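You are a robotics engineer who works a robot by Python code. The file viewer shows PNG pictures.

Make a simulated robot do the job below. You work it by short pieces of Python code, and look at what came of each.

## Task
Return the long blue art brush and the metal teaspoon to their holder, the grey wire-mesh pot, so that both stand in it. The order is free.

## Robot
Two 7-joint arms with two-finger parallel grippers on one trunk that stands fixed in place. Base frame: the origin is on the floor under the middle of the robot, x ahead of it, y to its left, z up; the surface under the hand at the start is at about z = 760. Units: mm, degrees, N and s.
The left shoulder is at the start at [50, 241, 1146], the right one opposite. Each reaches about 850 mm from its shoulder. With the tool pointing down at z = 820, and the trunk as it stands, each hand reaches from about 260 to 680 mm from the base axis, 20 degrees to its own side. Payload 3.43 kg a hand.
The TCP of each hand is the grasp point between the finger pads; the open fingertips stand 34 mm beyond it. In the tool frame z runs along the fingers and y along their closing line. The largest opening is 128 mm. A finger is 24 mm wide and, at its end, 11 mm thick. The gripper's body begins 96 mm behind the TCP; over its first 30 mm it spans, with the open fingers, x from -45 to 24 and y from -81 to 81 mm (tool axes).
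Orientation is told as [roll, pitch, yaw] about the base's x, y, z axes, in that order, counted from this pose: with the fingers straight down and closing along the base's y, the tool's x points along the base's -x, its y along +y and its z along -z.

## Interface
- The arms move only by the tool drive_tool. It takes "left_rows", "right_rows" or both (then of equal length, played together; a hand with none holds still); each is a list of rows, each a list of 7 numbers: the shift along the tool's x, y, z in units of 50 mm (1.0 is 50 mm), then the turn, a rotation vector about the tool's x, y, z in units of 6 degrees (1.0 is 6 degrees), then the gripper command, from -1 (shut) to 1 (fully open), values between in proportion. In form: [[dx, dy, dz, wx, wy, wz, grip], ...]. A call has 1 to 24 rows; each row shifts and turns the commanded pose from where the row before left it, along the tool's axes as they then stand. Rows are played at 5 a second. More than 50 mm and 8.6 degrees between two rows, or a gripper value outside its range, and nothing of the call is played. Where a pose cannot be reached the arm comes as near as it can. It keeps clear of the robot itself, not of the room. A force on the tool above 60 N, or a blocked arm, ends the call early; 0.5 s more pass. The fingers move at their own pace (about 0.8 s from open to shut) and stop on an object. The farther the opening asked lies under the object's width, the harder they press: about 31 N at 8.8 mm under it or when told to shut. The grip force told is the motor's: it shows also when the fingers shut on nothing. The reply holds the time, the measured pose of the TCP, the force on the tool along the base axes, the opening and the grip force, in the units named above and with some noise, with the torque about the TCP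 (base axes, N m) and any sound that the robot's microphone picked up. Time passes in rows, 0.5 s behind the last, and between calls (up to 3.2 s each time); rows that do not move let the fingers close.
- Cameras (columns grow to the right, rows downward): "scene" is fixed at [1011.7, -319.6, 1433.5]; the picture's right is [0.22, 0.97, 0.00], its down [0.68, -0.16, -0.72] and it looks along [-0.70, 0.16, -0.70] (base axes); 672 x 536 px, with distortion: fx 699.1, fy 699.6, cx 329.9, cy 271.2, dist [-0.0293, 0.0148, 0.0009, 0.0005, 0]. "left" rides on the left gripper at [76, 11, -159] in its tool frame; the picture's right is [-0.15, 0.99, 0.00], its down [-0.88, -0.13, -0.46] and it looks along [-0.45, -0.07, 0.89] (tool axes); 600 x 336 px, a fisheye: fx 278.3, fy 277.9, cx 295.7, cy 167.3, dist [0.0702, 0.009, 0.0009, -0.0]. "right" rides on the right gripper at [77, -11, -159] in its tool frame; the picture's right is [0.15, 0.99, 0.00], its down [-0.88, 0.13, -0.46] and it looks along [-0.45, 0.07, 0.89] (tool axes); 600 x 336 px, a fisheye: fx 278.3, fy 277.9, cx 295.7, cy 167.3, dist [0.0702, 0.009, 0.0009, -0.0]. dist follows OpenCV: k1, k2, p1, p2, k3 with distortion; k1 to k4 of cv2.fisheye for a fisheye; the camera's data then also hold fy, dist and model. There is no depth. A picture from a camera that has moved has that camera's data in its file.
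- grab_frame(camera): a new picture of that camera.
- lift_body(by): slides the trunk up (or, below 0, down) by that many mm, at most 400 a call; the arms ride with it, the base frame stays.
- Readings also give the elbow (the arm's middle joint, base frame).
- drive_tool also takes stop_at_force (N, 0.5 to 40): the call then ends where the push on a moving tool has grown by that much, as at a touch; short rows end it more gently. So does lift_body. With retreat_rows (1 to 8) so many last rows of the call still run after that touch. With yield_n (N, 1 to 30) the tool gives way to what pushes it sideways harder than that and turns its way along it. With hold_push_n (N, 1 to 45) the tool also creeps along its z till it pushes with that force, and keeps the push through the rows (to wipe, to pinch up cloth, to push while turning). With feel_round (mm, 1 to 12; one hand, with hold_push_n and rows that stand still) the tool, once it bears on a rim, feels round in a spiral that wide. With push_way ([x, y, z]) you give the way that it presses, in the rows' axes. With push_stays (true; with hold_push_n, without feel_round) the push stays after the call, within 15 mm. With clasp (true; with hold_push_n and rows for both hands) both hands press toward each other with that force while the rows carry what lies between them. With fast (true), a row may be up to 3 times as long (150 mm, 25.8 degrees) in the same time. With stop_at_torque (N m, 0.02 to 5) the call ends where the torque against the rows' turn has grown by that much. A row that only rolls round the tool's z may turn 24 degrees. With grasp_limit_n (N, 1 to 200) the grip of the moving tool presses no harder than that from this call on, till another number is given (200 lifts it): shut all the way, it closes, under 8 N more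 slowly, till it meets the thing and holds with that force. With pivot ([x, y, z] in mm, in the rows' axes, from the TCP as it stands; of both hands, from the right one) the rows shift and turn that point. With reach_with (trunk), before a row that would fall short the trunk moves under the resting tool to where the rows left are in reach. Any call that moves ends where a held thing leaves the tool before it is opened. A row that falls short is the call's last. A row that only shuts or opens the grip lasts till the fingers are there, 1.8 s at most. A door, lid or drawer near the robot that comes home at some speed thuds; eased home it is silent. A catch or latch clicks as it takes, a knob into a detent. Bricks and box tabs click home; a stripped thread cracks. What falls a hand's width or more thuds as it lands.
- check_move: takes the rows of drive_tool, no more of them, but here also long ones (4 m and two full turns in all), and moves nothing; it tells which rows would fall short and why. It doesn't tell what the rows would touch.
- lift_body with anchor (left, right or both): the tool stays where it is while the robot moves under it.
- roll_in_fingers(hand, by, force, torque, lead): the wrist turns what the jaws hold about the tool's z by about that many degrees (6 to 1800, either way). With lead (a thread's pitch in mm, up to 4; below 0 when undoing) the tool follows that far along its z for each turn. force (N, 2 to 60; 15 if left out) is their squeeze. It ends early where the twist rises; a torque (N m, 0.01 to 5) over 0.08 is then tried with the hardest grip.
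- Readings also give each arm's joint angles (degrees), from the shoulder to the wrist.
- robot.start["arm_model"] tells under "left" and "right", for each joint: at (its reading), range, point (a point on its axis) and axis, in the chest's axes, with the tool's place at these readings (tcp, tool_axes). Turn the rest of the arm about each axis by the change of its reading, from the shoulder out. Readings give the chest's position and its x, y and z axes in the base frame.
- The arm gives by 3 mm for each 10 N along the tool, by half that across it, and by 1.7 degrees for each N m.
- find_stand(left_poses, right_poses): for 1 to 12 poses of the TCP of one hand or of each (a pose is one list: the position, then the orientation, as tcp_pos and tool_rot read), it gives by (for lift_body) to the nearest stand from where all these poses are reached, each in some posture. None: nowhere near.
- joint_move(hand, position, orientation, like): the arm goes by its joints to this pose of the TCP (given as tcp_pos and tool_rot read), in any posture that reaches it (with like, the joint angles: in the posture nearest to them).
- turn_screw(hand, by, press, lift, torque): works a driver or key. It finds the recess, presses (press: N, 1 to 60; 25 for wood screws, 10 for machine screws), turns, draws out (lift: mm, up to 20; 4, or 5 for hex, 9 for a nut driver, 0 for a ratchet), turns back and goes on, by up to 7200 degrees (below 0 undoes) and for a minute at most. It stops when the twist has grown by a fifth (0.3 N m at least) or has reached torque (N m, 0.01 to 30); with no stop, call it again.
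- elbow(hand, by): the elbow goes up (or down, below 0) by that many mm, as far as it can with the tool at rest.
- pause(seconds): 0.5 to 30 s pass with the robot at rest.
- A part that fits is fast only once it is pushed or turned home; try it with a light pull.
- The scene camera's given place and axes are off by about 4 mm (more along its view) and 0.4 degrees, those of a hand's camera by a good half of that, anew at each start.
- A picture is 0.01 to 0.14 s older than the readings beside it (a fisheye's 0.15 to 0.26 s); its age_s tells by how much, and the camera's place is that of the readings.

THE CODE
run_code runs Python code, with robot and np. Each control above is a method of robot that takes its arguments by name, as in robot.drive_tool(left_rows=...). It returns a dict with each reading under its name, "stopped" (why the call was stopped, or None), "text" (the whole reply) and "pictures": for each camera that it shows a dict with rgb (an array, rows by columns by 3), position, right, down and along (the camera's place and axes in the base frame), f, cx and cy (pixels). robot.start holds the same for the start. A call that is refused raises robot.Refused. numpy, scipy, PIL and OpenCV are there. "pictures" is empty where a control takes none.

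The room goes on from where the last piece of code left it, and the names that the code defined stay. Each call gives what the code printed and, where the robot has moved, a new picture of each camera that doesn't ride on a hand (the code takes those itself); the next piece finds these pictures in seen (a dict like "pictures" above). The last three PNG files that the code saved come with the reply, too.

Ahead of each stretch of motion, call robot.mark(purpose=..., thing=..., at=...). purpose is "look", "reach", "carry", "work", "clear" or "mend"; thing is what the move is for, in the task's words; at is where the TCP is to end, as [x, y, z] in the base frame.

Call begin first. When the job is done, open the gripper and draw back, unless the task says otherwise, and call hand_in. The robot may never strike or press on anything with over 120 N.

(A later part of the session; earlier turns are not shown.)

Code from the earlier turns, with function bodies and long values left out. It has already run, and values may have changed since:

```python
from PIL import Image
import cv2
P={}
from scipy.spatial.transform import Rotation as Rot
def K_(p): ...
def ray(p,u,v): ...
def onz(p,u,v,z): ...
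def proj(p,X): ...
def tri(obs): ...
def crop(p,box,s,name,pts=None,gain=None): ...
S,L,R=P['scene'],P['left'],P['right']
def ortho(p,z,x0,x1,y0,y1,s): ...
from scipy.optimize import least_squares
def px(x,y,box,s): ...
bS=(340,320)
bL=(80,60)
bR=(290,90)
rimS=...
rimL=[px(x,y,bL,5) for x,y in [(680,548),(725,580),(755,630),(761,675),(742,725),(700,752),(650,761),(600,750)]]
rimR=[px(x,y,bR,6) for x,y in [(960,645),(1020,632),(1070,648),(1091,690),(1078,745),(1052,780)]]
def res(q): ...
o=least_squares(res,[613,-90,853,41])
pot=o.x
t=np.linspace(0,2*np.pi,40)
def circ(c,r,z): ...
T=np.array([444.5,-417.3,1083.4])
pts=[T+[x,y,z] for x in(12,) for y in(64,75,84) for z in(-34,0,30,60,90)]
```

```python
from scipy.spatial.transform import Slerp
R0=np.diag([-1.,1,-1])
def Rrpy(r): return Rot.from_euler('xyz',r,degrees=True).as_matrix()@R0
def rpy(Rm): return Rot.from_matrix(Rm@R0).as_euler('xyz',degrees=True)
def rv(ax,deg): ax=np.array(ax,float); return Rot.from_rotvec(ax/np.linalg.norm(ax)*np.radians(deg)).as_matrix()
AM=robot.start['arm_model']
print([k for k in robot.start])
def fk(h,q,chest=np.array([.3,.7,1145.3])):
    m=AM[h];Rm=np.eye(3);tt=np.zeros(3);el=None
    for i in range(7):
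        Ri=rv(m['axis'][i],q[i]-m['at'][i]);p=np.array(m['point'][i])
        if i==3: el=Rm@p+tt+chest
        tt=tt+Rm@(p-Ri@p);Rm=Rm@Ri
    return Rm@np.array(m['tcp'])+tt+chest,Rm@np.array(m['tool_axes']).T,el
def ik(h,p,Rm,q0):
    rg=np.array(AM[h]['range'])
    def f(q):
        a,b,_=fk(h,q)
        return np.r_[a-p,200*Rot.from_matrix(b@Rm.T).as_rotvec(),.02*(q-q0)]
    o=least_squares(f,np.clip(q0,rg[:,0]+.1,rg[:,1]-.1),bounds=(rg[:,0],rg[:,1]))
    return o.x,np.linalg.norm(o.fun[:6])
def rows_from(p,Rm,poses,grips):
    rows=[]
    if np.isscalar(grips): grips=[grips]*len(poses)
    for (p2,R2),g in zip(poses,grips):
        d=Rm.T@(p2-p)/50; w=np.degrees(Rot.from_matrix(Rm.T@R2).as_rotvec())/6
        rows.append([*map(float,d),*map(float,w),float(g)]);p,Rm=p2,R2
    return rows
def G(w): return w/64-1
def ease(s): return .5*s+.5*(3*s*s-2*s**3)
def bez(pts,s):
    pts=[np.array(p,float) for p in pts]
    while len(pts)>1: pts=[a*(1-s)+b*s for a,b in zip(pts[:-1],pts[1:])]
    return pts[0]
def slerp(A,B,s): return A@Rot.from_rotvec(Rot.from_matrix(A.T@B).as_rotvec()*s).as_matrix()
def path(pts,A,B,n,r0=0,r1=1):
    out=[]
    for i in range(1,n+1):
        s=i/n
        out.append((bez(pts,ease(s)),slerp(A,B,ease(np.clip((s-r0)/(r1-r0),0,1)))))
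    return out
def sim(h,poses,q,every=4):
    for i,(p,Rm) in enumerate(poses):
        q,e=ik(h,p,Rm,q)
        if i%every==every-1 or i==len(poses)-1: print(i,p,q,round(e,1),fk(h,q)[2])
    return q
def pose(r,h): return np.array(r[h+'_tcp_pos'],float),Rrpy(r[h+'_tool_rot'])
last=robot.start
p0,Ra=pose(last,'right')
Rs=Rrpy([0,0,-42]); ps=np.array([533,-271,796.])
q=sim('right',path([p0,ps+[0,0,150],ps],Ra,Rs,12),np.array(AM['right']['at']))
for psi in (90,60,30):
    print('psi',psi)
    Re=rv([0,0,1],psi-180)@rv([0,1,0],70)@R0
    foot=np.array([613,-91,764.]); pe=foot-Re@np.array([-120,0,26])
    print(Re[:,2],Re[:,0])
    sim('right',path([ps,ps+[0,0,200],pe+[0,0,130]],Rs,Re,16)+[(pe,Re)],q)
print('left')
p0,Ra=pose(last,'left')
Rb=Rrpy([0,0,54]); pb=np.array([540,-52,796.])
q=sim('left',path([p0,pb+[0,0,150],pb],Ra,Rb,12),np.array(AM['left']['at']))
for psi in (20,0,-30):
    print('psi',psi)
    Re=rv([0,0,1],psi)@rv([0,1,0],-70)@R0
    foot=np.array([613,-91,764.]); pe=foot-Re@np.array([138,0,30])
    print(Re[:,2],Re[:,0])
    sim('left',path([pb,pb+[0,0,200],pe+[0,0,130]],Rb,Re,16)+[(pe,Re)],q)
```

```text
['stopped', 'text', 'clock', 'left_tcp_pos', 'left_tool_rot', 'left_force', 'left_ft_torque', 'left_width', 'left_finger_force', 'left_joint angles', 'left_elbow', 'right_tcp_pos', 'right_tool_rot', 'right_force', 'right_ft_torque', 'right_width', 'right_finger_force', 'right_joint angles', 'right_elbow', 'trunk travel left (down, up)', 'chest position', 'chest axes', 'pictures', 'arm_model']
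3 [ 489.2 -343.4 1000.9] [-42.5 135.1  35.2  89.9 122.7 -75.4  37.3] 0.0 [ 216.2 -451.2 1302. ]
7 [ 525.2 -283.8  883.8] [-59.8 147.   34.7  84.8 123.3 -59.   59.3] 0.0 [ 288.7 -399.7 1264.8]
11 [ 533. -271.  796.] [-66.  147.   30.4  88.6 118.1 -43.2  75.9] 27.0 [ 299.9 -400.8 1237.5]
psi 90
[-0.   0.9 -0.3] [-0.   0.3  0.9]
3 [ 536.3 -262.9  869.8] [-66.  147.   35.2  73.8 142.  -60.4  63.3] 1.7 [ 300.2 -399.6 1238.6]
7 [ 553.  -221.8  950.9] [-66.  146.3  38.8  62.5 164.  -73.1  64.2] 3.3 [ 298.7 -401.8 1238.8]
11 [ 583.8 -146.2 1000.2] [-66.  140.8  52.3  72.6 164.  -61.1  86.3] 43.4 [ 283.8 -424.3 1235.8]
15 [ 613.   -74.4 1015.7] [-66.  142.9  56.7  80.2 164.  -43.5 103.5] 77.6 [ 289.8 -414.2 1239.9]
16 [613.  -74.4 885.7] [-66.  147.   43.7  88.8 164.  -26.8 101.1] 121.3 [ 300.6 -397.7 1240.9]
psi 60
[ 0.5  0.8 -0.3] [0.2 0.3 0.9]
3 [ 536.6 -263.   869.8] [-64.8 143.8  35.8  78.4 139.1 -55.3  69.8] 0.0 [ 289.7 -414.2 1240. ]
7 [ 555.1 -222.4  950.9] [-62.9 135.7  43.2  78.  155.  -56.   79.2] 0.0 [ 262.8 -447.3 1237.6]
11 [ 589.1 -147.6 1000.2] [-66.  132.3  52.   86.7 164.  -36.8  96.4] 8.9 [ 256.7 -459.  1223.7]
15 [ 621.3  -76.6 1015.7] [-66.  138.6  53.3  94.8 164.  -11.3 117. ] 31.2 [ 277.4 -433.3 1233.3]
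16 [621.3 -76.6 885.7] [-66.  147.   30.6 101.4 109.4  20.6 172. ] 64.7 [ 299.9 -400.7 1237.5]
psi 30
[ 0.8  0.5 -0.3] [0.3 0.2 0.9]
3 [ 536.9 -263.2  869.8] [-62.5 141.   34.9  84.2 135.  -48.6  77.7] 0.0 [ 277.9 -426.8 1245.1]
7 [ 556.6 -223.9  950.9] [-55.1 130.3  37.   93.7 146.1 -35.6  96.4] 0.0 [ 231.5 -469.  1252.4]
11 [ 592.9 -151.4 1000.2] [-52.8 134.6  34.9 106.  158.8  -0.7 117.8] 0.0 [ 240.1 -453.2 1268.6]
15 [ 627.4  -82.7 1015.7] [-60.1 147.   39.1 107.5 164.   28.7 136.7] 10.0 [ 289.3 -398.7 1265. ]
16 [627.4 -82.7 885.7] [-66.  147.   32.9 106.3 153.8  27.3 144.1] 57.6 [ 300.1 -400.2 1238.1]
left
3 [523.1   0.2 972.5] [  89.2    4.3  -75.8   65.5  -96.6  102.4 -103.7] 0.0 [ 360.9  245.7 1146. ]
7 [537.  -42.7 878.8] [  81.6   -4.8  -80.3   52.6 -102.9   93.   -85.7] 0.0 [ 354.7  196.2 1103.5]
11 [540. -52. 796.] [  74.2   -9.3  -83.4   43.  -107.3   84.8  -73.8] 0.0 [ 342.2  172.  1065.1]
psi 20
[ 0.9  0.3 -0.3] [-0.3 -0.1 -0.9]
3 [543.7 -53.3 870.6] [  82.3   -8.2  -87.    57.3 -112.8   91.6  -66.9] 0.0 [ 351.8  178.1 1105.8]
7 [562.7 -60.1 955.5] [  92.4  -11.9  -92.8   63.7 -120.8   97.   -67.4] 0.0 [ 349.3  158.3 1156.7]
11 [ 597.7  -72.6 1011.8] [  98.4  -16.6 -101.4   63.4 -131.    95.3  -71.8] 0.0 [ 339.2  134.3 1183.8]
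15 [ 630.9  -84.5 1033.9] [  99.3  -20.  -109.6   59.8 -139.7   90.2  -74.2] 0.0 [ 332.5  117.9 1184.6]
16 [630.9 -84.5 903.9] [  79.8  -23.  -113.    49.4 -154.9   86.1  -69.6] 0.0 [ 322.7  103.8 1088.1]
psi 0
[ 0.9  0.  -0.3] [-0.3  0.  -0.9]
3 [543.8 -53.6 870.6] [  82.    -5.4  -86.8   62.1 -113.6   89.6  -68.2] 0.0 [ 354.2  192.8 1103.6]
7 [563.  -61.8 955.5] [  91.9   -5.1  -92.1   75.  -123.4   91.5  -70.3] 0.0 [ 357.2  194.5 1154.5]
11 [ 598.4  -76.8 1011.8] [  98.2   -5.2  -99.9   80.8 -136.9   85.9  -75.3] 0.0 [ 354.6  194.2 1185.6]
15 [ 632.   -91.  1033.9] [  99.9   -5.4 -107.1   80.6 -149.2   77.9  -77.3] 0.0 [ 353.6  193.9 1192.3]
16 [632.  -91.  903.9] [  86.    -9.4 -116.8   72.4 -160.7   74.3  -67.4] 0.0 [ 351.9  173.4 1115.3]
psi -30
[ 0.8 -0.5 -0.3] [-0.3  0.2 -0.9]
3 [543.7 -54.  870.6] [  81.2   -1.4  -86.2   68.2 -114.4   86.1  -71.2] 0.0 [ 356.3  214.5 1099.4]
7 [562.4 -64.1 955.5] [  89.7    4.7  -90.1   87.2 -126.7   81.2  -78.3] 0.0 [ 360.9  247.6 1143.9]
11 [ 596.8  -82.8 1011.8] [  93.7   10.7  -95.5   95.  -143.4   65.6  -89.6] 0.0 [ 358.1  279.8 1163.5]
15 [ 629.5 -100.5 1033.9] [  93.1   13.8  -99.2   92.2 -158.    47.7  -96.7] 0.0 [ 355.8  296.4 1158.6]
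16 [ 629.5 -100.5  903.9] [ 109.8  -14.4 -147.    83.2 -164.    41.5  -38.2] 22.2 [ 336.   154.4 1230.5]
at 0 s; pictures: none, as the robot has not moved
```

```python
def ik(h,p,Rm,q0,dz=0):
    rg=np.array(AM[h]['range'])
    def f(q):
        a,b,_=fk(h,q)
        m=np.minimum(q-rg[:,0],rg[:,1]-q)
        return np.r_[a+[0,0,dz]-p,200*Rot.from_matrix(b@Rm.T).as_rotvec(),.02*(q-q0),.04*np.maximum(0,15-m)]
    o=least_squares(f,np.clip(q0,rg[:,0]+.1,rg[:,1]-.1),bounds=(rg[:,0],rg[:,1]),max_nfev=30)
    return o.x,np.linalg.norm(o.fun[:6])
def sim2(h,poses,q,dz):
    rg=np.array(AM[h]['range']);E=0;M=999;w=999
    for p,Rm in poses:
        q,e=ik(h,p,Rm,q,dz);E=max(E,e);M=min(M,np.minimum(q-rg[:,0],rg[:,1]-q).min());w=min(w,abs(q[5]))
    return q,round(E,1),round(M,1),round(w,1)
p0,Ra=pose(last,'right')
for dz in(-120,-180,-240):
  for a in(0,15):
    Rs=rv([0,0,1],-42)@rv([0,1,0],-a)@R0; ps=np.array([533,-271,765.])-Rs[:,2]*31
    q,*st=sim2('right',path([p0+[0,0,dz],ps+[0,0,100],ps],Ra,Rs,4),np.array(AM['right']['at']),dz)
    print('dz',dz,'a',a,q,st)
    for psi in (60,40,20):
        Re=rv([0,0,1],psi-180)@rv([0,1,0],68-a)@R0
        dirn=np.array([np.cos(np.radians(psi)),np.sin(np.radians(psi)),0])
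        pe=np.array([613,-91,764.])+dirn*40+[0,0,112]-Re[:,2]*31
        print('   psi',psi,*sim2('right',path([ps,ps+[0,0,200],pe+[0,0,110]],Rs,Re,8)+[(pe,Re)],q,dz))
```

```text
dz -120 a 0 [-61.  145.2  43.7  82.9 119.1 -67.1  74.3] [np.float64(0.0), np.float64(1.8), np.float64(67.1)]
   psi 60 [-66.  138.6  52.3  94.5 164.  -12.3 116.5] 28.0 0.0 12.3
   psi 40 [-59.7 145.2  38.7 104.  150.   16.6 145.8] 0.1 0.0 5.4
   psi 20 [-61.9 147.   37.8 110.1 164.   37.3 138.9] 48.9 0.0 3.1
dz -120 a 15 [-58.5 144.6  44.7  97.7  97.7 -64.   95.6] [np.float64(0.0), np.float64(2.4), np.float64(64.0)]
   psi 60 [-66.  143.8  54.7  85.2 150.6 -26.4 131.7] 0.0 0.0 26.4
   psi 40 [-56.7 147.   42.9  94.9 128.1  -9.7 172. ] 16.9 0.0 9.7
   psi 20 [-52.6 147.   34.9  98.4 140.9  -0.5 172. ] 67.6 0.0 0.5
dz -180 a 0 [-57.1 143.7  48.9  81.5 119.6 -76.   74. ] [np.float64(0.0), np.float64(3.3), np.float64(76.0)]
   psi 60 [-66.  136.3  58.8  91.4 164.  -19.5 116.9] 8.5 0.0 19.5
   psi 40 [-49.1 147.   35.6 104.7 150.2  11.6 153. ] 1.1 0.0 3.4
   psi 20 [-50.4 147.   33.9 111.1 164.   29.4 145. ] 54.4 0.0 4.4
dz -180 a 15 [-54.  142.7  49.7  96.7 101.5 -72.1  91.8] [np.float64(0.0), np.float64(4.3), np.float64(72.1)]
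   psi 60 [-62.3 142.9  60.   83.6 144.4 -33.8 140.3] 0.0 1.5 33.8
   psi 40 [-50.  147.   44.3  94.1 132.  -16.3 172. ] 14.5 0.0 16.3
   psi 20 [-45.1 147.   35.3  98.1 144.   -6.8 172. ] 68.0 0.0 6.8
dz -240 a 0 [-54.3 143.6  54.6  77.8 120.  -85.2  73.2] [np.float64(0.0), np.float64(2.6), np.float64(85.2)]
   psi 60 [-66.  135.   67.5  88.4 153.4 -26.6 128.7] 0.0 0.0 26.6
   psi 40 [-41.7 147.   36.5 103.2 160.1   4.  147.8] 0.3 0.0 4.0
   psi 20 [-40.6 147.   32.  109.9 164.   20.1 150.2] 58.8 0.0 5.0
dz -240 a 15 [-50.2 142.2  54.6  93.4 105.1 -80.2  88. ] [np.float64(0.0), np.float64(3.9), np.float64(80.2)]
   psi 60 [-64.7 141.9  74.2  79.7 132.5 -45.1 150.5] 1.9 0.0 45.1
   psi 40 [-45.3 147.   47.5  91.  134.7 -24.3 172. ] 16.6 0.0 24.3
   psi 20 [-39.2 147.   36.9  95.9 146.1 -14.  172. ] 70.7 0.0 14.0
at 0 s; pictures: none, as the robot has not moved
```

```python
qa=np.array(AM['right']['at'])
a=0
Rs=rv([0,0,1],-42)@rv([0,1,0],-a)@R0; ps=np.array([533,-271,765.])-Rs[:,2]*31
for seed in ([150,50,-140,85,120,-70,60],[120,40,-115,85,105,-70,60],[90,35,-90,85,90,-80,60],[60,40,-60,85,70,-90,60]):
    q,e=ik('right',ps+[0,0,90],Rs,np.array(seed,float))
    print('pre',q,e,fk('right',q)[2])
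    for s in np.linspace(0,1,6):
        pp,RR,el=fk('right',qa+(q-qa)*s);print('      ',pp,rpy(RR),el)
    q,*st=sim2('right',[(ps,Rs)],q,0);print('  grasp',q,st)
    for psi in (80,60):
        Re=rv([0,0,1],psi-180)@rv([0,1,0],70-a)@R0
        dirn=np.array([np.cos(np.radians(psi)),np.sin(np.radians(psi)),0])
        pe=np.array([613,-91,764.])+dirn*40+[0,0,112]-Re[:,2]*31
        print('   psi',psi,*sim2('right',path([ps,ps+[0,0,200],pe+[0,0,110]],Rs,Re,8)+[(pe,Re)],q,0))
po=path([p0,ps+[0,0,150],ps],Ra,Rs,12)
print(robot.check_move(right_rows=rows_from(p0,Ra,po,0))['text'])
```

```text
pre [ 115.5   34.6 -136.5   82.8  117.3  -64.    75. ] 0.004045954817437485 [ 293.9 -405.3 1245.2]
       [ 445.6 -416.3 1083.1] [-0.  -0.  -0.1] [ 154.1 -488.1 1301.5]
       [ 392.2 -520.  1018. ] [ 13.7   1.6 -31.7] [  69.9 -537.1 1235.4]
       [ 398.2 -473.8  906.2] [ 25.4  16.1 -43.9] [  73.4 -550.2 1138. ]
       [ 445.8 -337.   846.8] [ 27.   26.8 -40.8] [ 155.6 -527.  1087.9]
       [ 480.7 -236.8  841.2] [ 15.8  22.7 -37.7] [ 253.1 -475.2 1129.2]
       [ 533. -271.  886.] [  0.   0. -42.] [ 293.9 -405.3 1245.2]
  grasp [ 102.8   33.7 -134.5   78.8  110.8  -56.8   76.6] [np.float64(0.0), np.float64(12.5), np.float64(56.8)]
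   psi 80 [ 67.   33.  -80.7  55.5 150.9 -55.   87.1] 0.0 10.8 53.5
   psi 60 [ 67.3  43.3 -87.7  80.4 150.5 -20.6  98.5] 0.0 12.3 19.5
pre [ 108.4   39.4 -123.6   82.8  107.7  -71.1   78.2] 0.002886522625541958 [ 291.2 -424.3 1213.7]
       [ 445.6 -416.3 1083.1] [-0.  -0.  -0.1] [ 154.1 -488.1 1301.5]
       [ 392.2 -524.9 1026.8] [ 11.    0.6 -31.4] [  72.2 -535.3 1240.7]
       [ 390.9 -498.4  919.6] [ 20.9  13.2 -45.5] [  68.6 -550.6 1147.9]
       [ 438.8 -380.6  853.6] [ 22.2  23.3 -44.9] [ 140.  -533.  1091.4]
       [ 483.5 -274.7  846.2] [ 13.6  20.  -41.1] [ 235.7 -487.9 1115.2]
       [ 533. -271.  886.] [  0.   0. -42.] [ 291.2 -424.3 1213.7]
  grasp [  98.3   36.8 -125.8   78.8  104.   -61.5   78.4] [np.float64(0.0), np.float64(21.2), np.float64(61.5)]
   psi 80 [ 67.   33.  -80.5  55.5 150.7 -55.1  87.2] 0.0 11.7 53.6
   psi 60 [ 67.2  43.3 -87.5  80.4 150.3 -20.7  98.7] 0.0 13.7 19.6
pre [ 89.5  44.2 -93.5  82.8  90.1 -86.2  80.6] 0.0034561034218557876 [ 286.6 -442.1 1142.1]
       [ 445.6 -416.3 1083.1] [-0.  -0.  -0.1] [ 154.1 -488.1 1301.5]
       [ 393.2 -529.  1039.8] [  6.7  -0.5 -29.7] [  78.9 -533.  1245.9]
       [ 378.7 -532.2  943.7] [ 13.5   8.6 -46.1] [  65.8 -550.4 1159.4]
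       [ 419.4 -448.   868.7] [ 14.2  17.2 -49.4] [ 118.9 -538.7 1091.9]
       [ 477.6 -339.2  851.9] [  9.   15.6 -45.9] [ 208.2 -500.6 1082.9]
       [ 533. -271.  886.] [  0.   0. -42.] [ 286.6 -442.1 1142.1]
  grasp [ 80.9  42.  -96.6  78.8  85.7 -76.3  79.7] [np.float64(0.0), np.float64(38.7), np.float64(76.3)]
   psi 80 [ 61.9  31.8 -69.1  55.5 139.6 -57.7  91.7] 0.0 24.4 57.3
   psi 60 [ 57.   41.9 -71.4  80.4 127.5 -25.9 113.6] 0.0 36.3 25.9
pre [  68.8   40.6  -60.9   82.8   71.9 -102.1   78.1] 0.003762856845174508 [ 283.7 -429.1 1065. ]
       [ 445.6 -416.3 1083.1] [-0.  -0.  -0.1] [ 154.1 -488.1 1301.5]
       [ 393.9 -530.8 1045.3] [  3.8  -0.9 -27.3] [  85.4 -533.5 1242.2]
       [ 370.9 -550.9  956.4] [  8.2   5.9 -44.2] [  69.  -550.4 1154.1]
       [ 402.6 -488.4  876.8] [  8.3  13.  -49.7] [ 111.6 -536.9 1075.5]
       [ 467.1 -381.4  851.1] [  5.   12.4 -47.5] [ 194.8 -494.7 1040.6]
       [ 533. -271.  886.] [  0.   0. -42.] [ 283.7 -429.1 1065. ]
  grasp [ 60.9  39.4 -64.1  78.8  67.1 -91.7  76. ] [np.float64(0.0), np.float64(23.3), np.float64(91.7)]
   psi 80 [ 49.2  23.  -35.1  55.5 107.6 -70.  100.8] 0.0 15.8 70.0
   psi 60 [ 37.6  30.1 -35.6  80.4  93.6 -44.9 125.8] 0.0 20.5 44.9
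right hand would fall short: row 10, 11, 12 (row 10: joint 1, 2 at its end (1 is at the shoulder); short by 20.0 mm and 3.0 degrees; another posture of the arm reaches the last pose; with reach_with the robot looks for a place from which the rows are in reach)
at 0 s; pictures: scene
```

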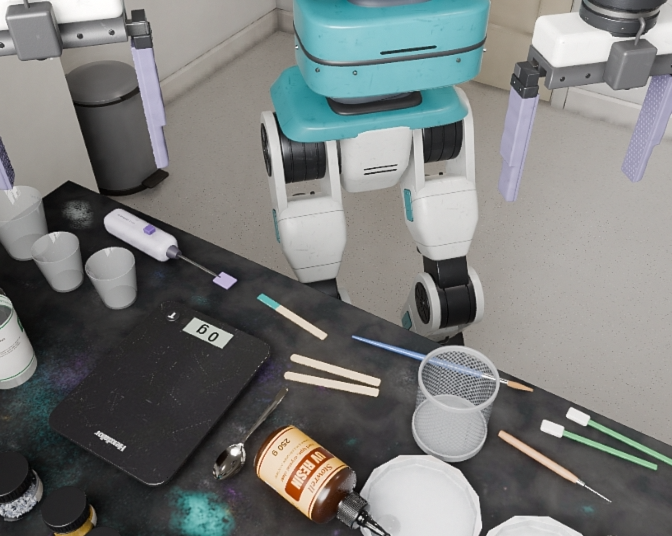

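```python
def spoon_plan(dz,a,psi,lean,up=110):
    o=np.array([0,0,-dz])
    Rs=rv([0,0,1],-42)@rv([0,1,0],-a)@R0; ps=np.array([533,-271,765.])-Rs[:,2]*31
    Re=rv([0,0,1],psi-180)@rv([0,1,0],90-lean-a)@R0
    dirn=np.array([np.cos(np.radians(psi)),np.sin(np.radians(psi)),0])
    pe=np.array([613,-91,764.])+dirn*40+[0,0,112]-Re[:,2]*31
    po=path([p0,ps+o],Ra,Rs,5)+path([ps+o,ps+o+[0,0,200],pe+o+[0,0,up]],Rs,Re,14)+[(pe+o+[0,0,up/2],Re),(pe+o,Re),(pe+o-Re[:,2]*80+[0,0,30],Re)]
    return po
for dz in(-120,-180,-240):
  for a in(0,10,20):
    for psi in(50,60,70):
        print(dz,a,psi,robot.check_move(right_rows=rows_from(p0,Ra,spoon_plan(dz,a,psi,22),0))['text'][:170])
```

```text
-120 0 50 right hand would fall short: row 21 (row 21: joint 1, 5 at its end (1 is at the shoulder); short by 29.0 mm and 1.0 degrees; another posture of the arm reaches the last p
-120 0 60 right hand would fall short: row 20, 21, 22 (row 20: joint 1, 5 at its end (1 is at the shoulder); short by 27.0 mm and 0.0 degrees; another posture of the arm reaches th
-120 0 70 right hand would fall short: row 18, 19, 20, 21, 22 (row 18: joint 1, 5 at its end (1 is at the shoulder); short by 12.0 mm and 3.0 degrees; another posture of the arm re
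-120 10 50 every row is in reach
-120 10 60 every row is in reach
-120 10 70 right hand would fall short: row 21 (row 21: joint 1, 5 at its end (1 is at the shoulder); short by 47.0 mm and 1.0 degrees; another posture of the arm reaches the last p
-120 20 50 every row is in reach
-120 20 60 every row is in reach
-120 20 70 right hand would fall short: row 19, 20, 21 (row 19: joint 1, 2 at its end (1 is at the shoulder); short by 9.0 mm and 2.0 degrees; another posture of the arm reaches the
-180 0 50 every row is in reach
-180 0 60 right hand would fall short: row 21 (row 21: joint 1, 5 at its end (1 is at the shoulder); short by 19.0 mm and 1.0 degrees; another posture of the arm reaches the last p
-180 0 70 right hand would fall short: row 20, 21, 22 (row 20: joint 1, 5 at its end (1 is at the shoulder); short by 29.0 mm and 1.0 degrees; another posture of the arm reaches th
-180 10 50 every row is in reach
-180 10 60 every row is in reach
-180 10 70 every row is in reach
-180 20 50 every row is in reach
-180 20 60 right hand would fall short: row 19 (row 19: joint 1, 2 at its end (1 is at the shoulder); short by 11.0 mm and 2.0 degrees; another posture of the arm reaches the last p
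-180 20 70 right hand would fall short: row 17, 18, 19, 20 (row 17: joint 1, 2 at its end (1 is at the shoulder); short by 24.0 mm and 6.0 degrees; another posture of the arm reache
-240 0 50 every row is in reach
-240 0 60 every row is in reach
-240 0 70 right hand would fall short: row 21 (row 21: joint 1, 5 at its end (1 is at the shoulder); short by 20.0 mm and 1.0 degrees; another posture of the arm reaches the last p
-240 10 50 every row is in reach
-240 10 60 every row is in reach
-240 10 70 right hand would fall short: row 18, 19 (row 18: joint 2 at its end (1 is at the shoulder); short by 18.0 mm and 4.0 degrees; another posture of the arm reaches the last 
-240 20 50 right hand would fall short: row 17, 18, 19, 20 (row 17: joint 2 at its end (1 is at the shoulder); short by 11.0 mm and 2.0 degrees; another posture of the arm reaches t
-240 20 60 right hand would fall short: row 15, 16, 17, 18, 19, 20 (row 15: joint 2 at its end (1 is at the shoulder); short by 22.0 mm and 6.0 degrees; another posture of the arm r
-240 20 70 right hand would fall short: row 13, 14, 15, 16, 17, 18, 19, 20, 21 (row 13: joint 2 at its end (1 is at the shoulder); short by 10.0 mm and 3.0 degrees; another posture
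at 0 s; pictures: scene
```

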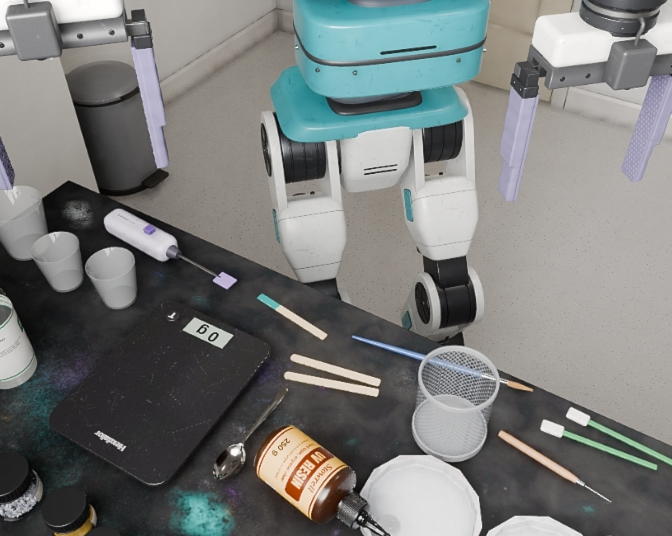

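```python
def show(r,hs=('left','right')):
    print('t',r['clock'],'stopped',r['stopped'],'chest',r['chest position'])
    for h in hs: print(h,r[h+'_tcp_pos'],r[h+'_tool_rot'],'F',r[h+'_force'],'w',r[h+'_width'],r[h+'_finger_force'],'q',r[h+'_joint angles'])
def grab(c): return robot.grab_frame(camera=c)['pictures'][c]
def save(p,name,s=2,gain=None,pts=None): crop(p,(0,0,p['rgb'].shape[1],p['rgb'].shape[0]),s,name,gain=gain,pts=pts)
Rs=rv([0,0,1],-42)@rv([0,1,0],-8)@R0; ps=np.array([533,-272,765.])-Rs[:,2]*31
tgt=ps+[0,0,235]
po=path([p0,[tgt[0],tgt[1],1070],tgt],Ra,Rs,9)
rows=rows_from(p0,Ra,po,G(40))
print(robot.check_move(right_rows=rows)['text'])
robot.mark(purpose='reach',thing='metal teaspoon',at=[float(x) for x in ps])
last=robot.drive_tool(right_rows=rows);show(last)
R1=grab('right');S1=grab('scene');st1=last
save(R1,'a.png',gain=.8)
```

```text
every row is in reach
t 2.2 stopped None chest [0.4, 0.7, 1145.0]
left [506.0, 53.5, 1026.0] [-0.1, 0.1, -0.1] F [0.2, -0.2, -0.7] w 127.8 0.0 q [93.0, 13.7, -72.2, 75.7, -91.7, 108.6, -117.8]
right [531.3, -269.8, 1031.7] [0.0, -7.8, -42.1] F [-0.3, 0.3, -0.6] w 40.5 0.1 q [-49.6, 144.3, 49.7, 86.2, 115.4, -78.8, 79.5]
at 2 s; pictures: scene, a.png
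```

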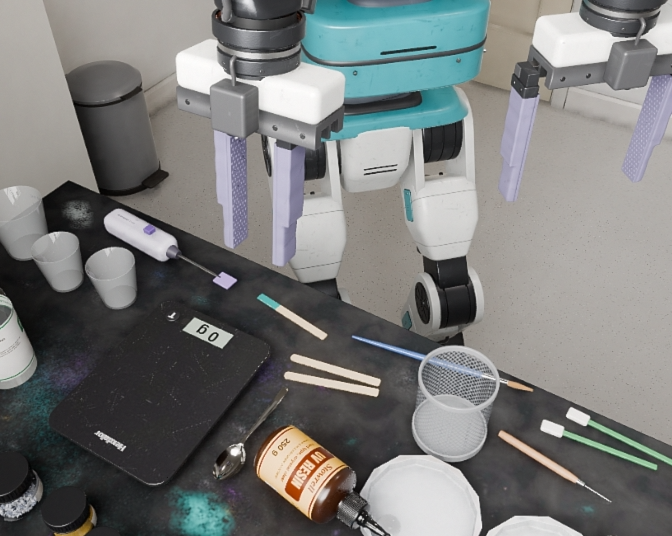

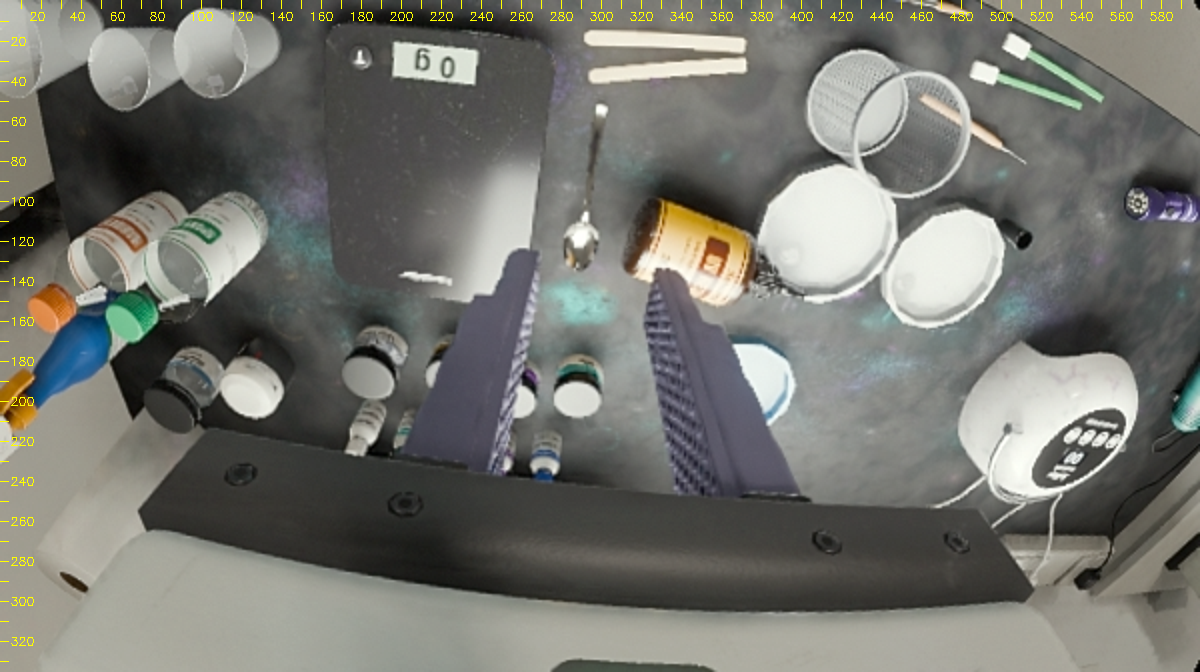

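```python
last=robot.lift_body(by=-180);show(last)
R2=grab('right');S2=grab('scene');L2=grab('left');st2=last
save(R2,'a.png',gain=.8);save(L2,'b.png',gain=.8)
crop(R2,(220,50,380,240),6,'c.png',gain=.7)
```

```text
t 5.0 stopped None chest [-0.1, 0.0, 965.5]
left [505.2, 53.1, 847.0] [-0.1, 0.1, -0.1] F [-0.3, 0.0, 0.0] w 127.8 0.0 q [93.0, 13.6, -72.1, 75.6, -91.8, 108.7, -117.8]
right [531.4, -270.6, 850.6] [0.1, -7.7, -41.9] F [0.1, -0.2, -0.4] w 40.5 0.1 q [-49.5, 144.2, 49.7, 86.2, 115.4, -78.7, 79.3]
at 5 s; pictures: scene, a.png, b.png, c.png
```

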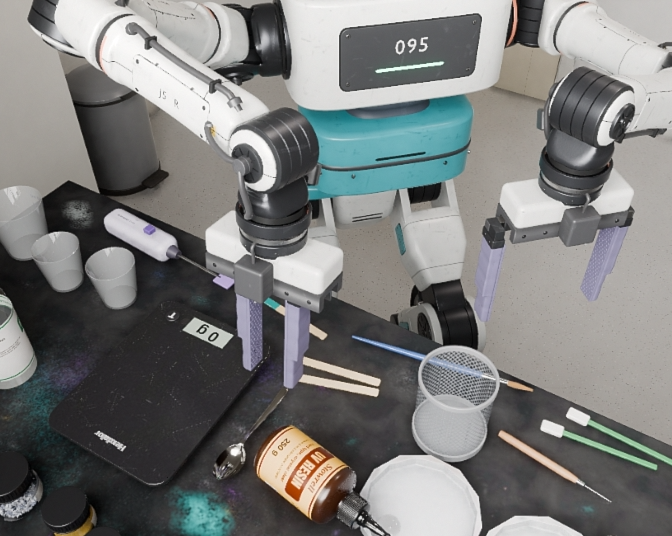

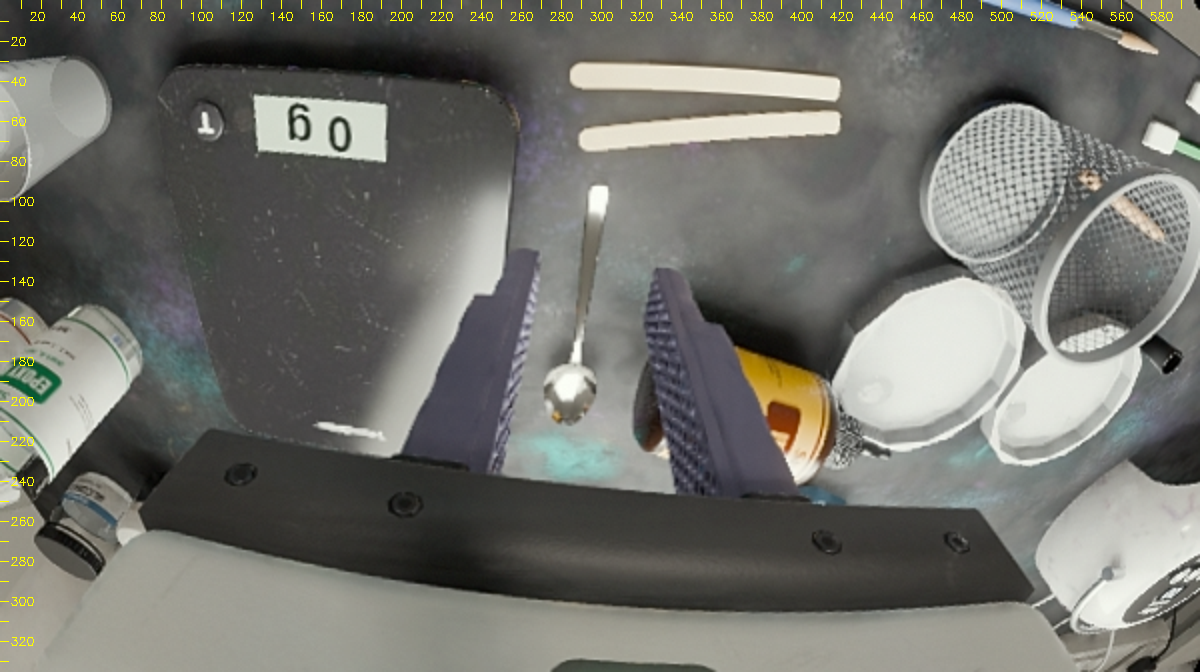

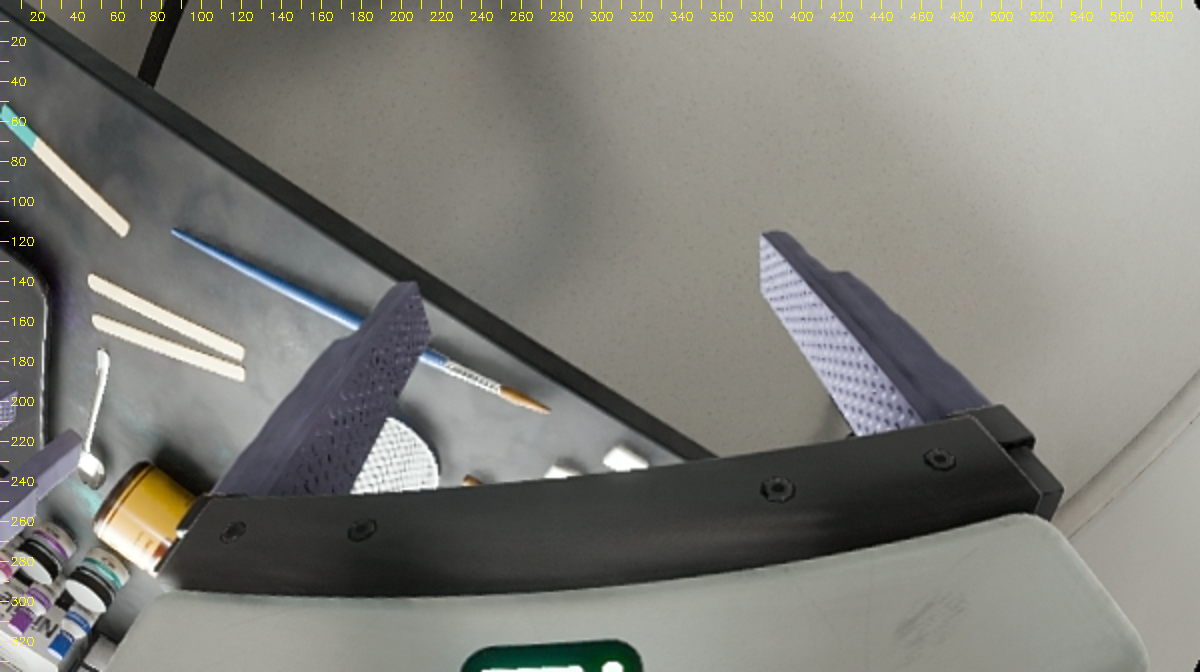

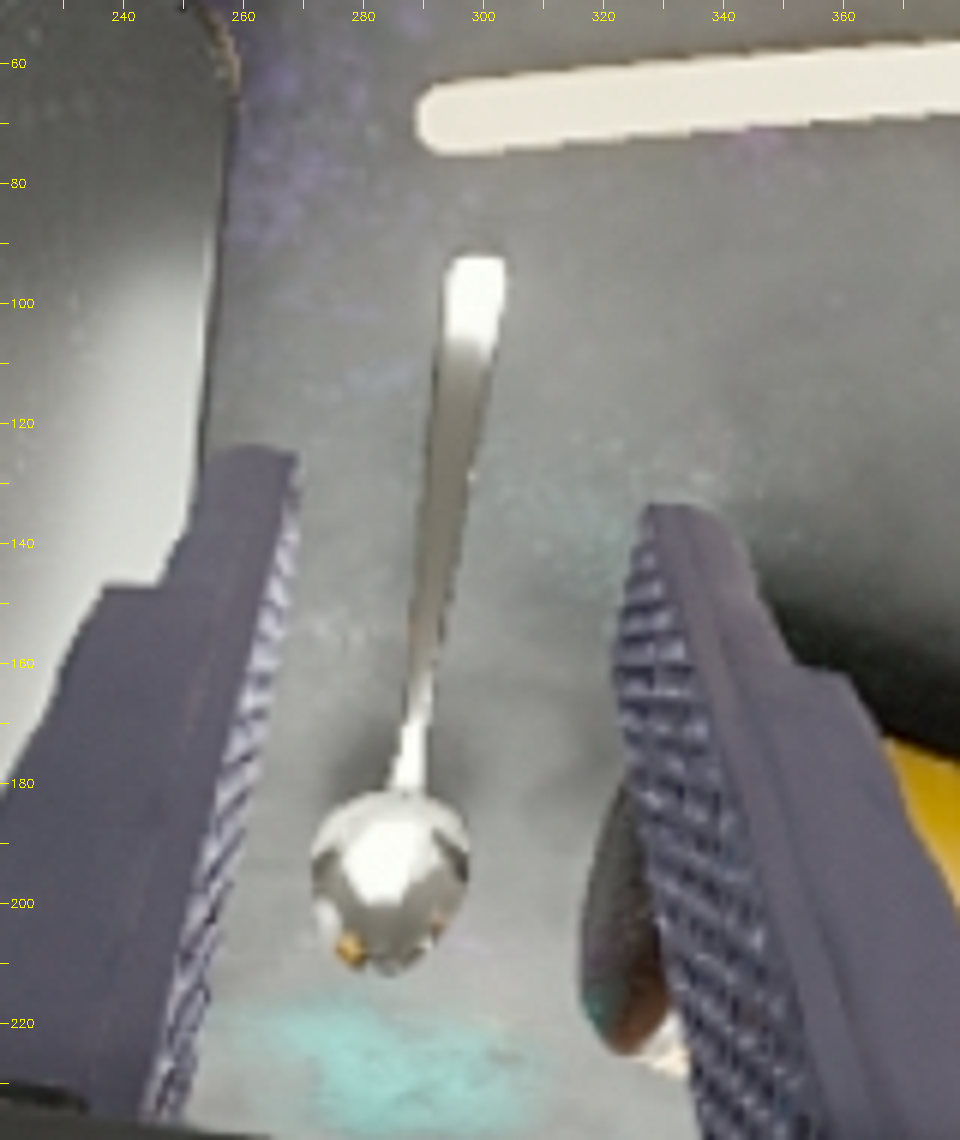

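```python
crop(R1,(270,0,520,150),5,'a.png',gain=.8)
crop(R2,(390,0,600,200),5,'b.png',gain=.8)
crop(L2,(20,100,290,260),5,'c.png',gain=.8)
```

```text
at 5 s; pictures: a.png, b.png, c.png
```

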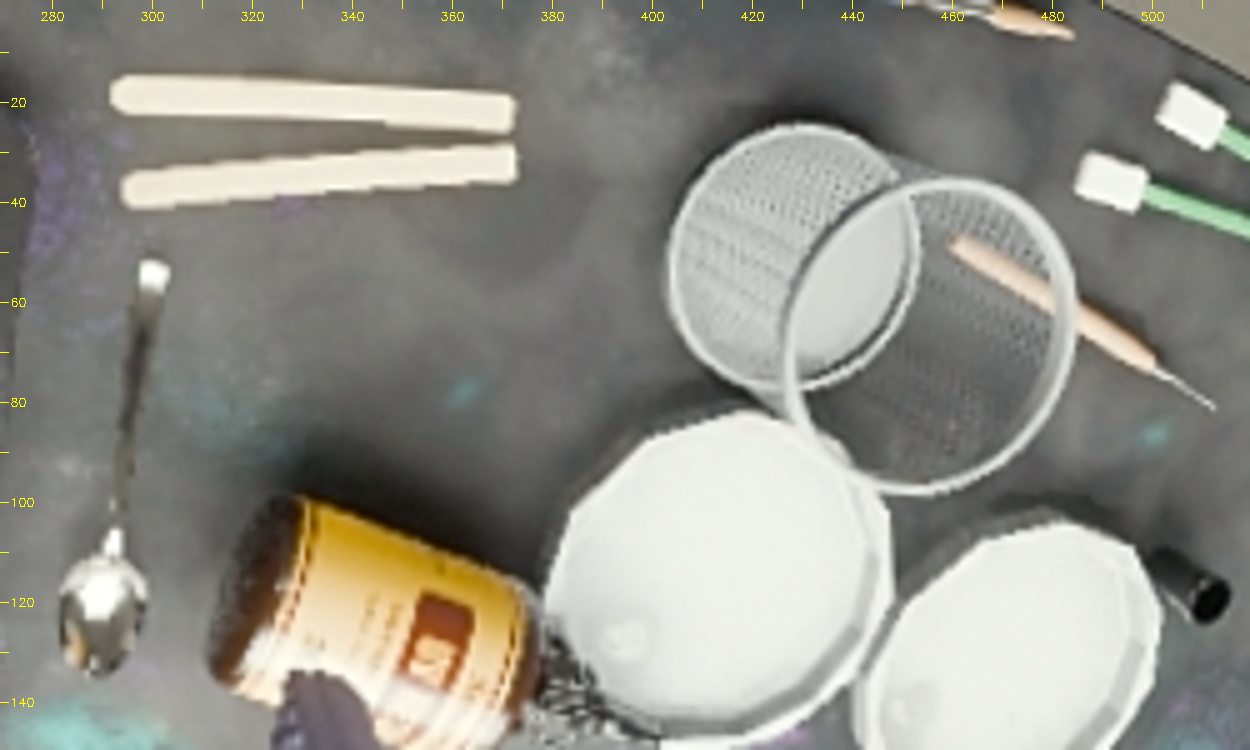

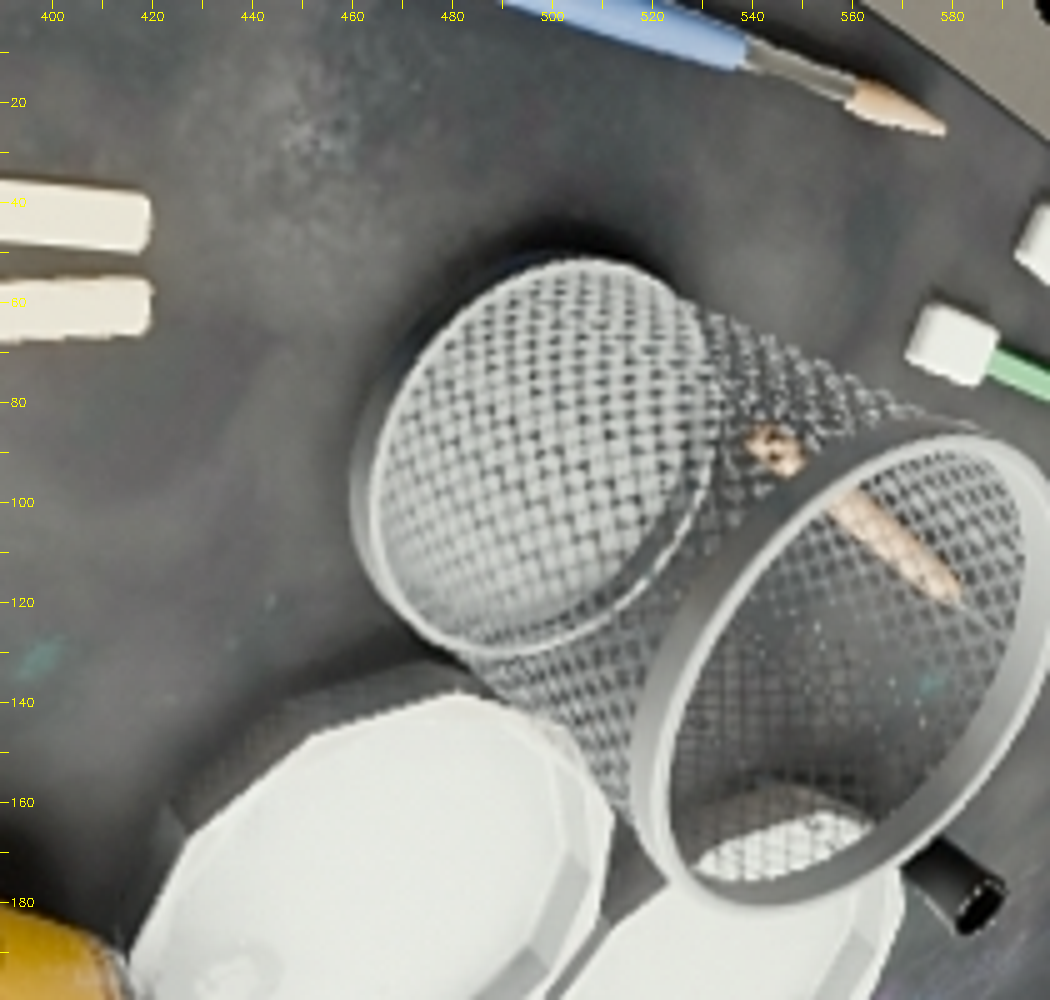

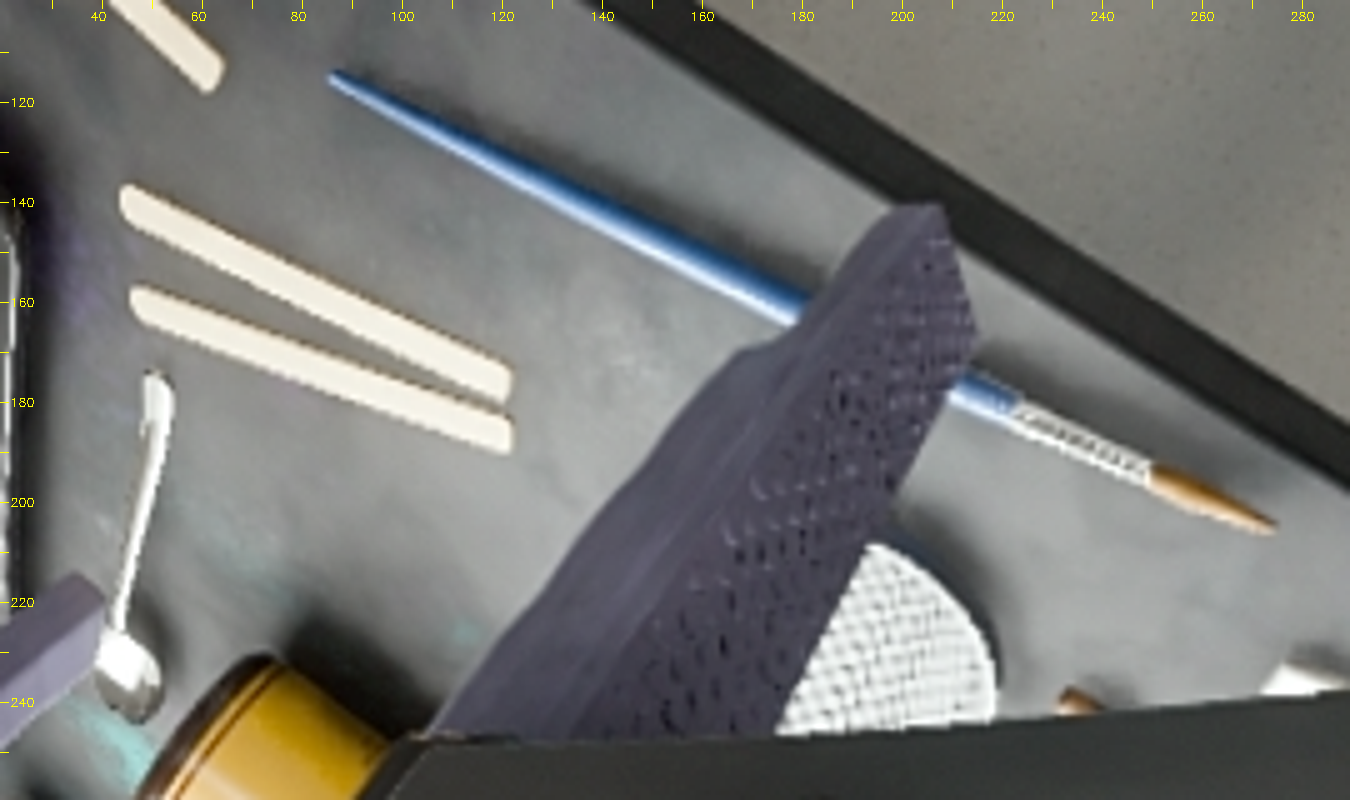

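```python
def tips(st,h):
    p,Rm=pose(st,h);w=st[h+'_width']/2
    return [p+Rm@np.array([x,y,34]) for x in(-12,12) for y in(-w,w)]
crop(S2,(220,320,330,410),9,'a.png',pts=proj(S2,tips(st2,'right')))
crop(S2,(460,250,620,340),7,'b.png',pts=proj(S2,tips(st2,'left')))
crop(R2,(240,100,360,190),8,'c.png',pts=proj(R2,tips(st2,'right')))
print(proj(L2,tips(st2,'left')))
```

```text
[[216.9 166.2]
 [379.1 144.7]
 [208.8 138.4]
 [378.3 114.8]]
at 5 s; pictures: a.png, b.png, c.png
```

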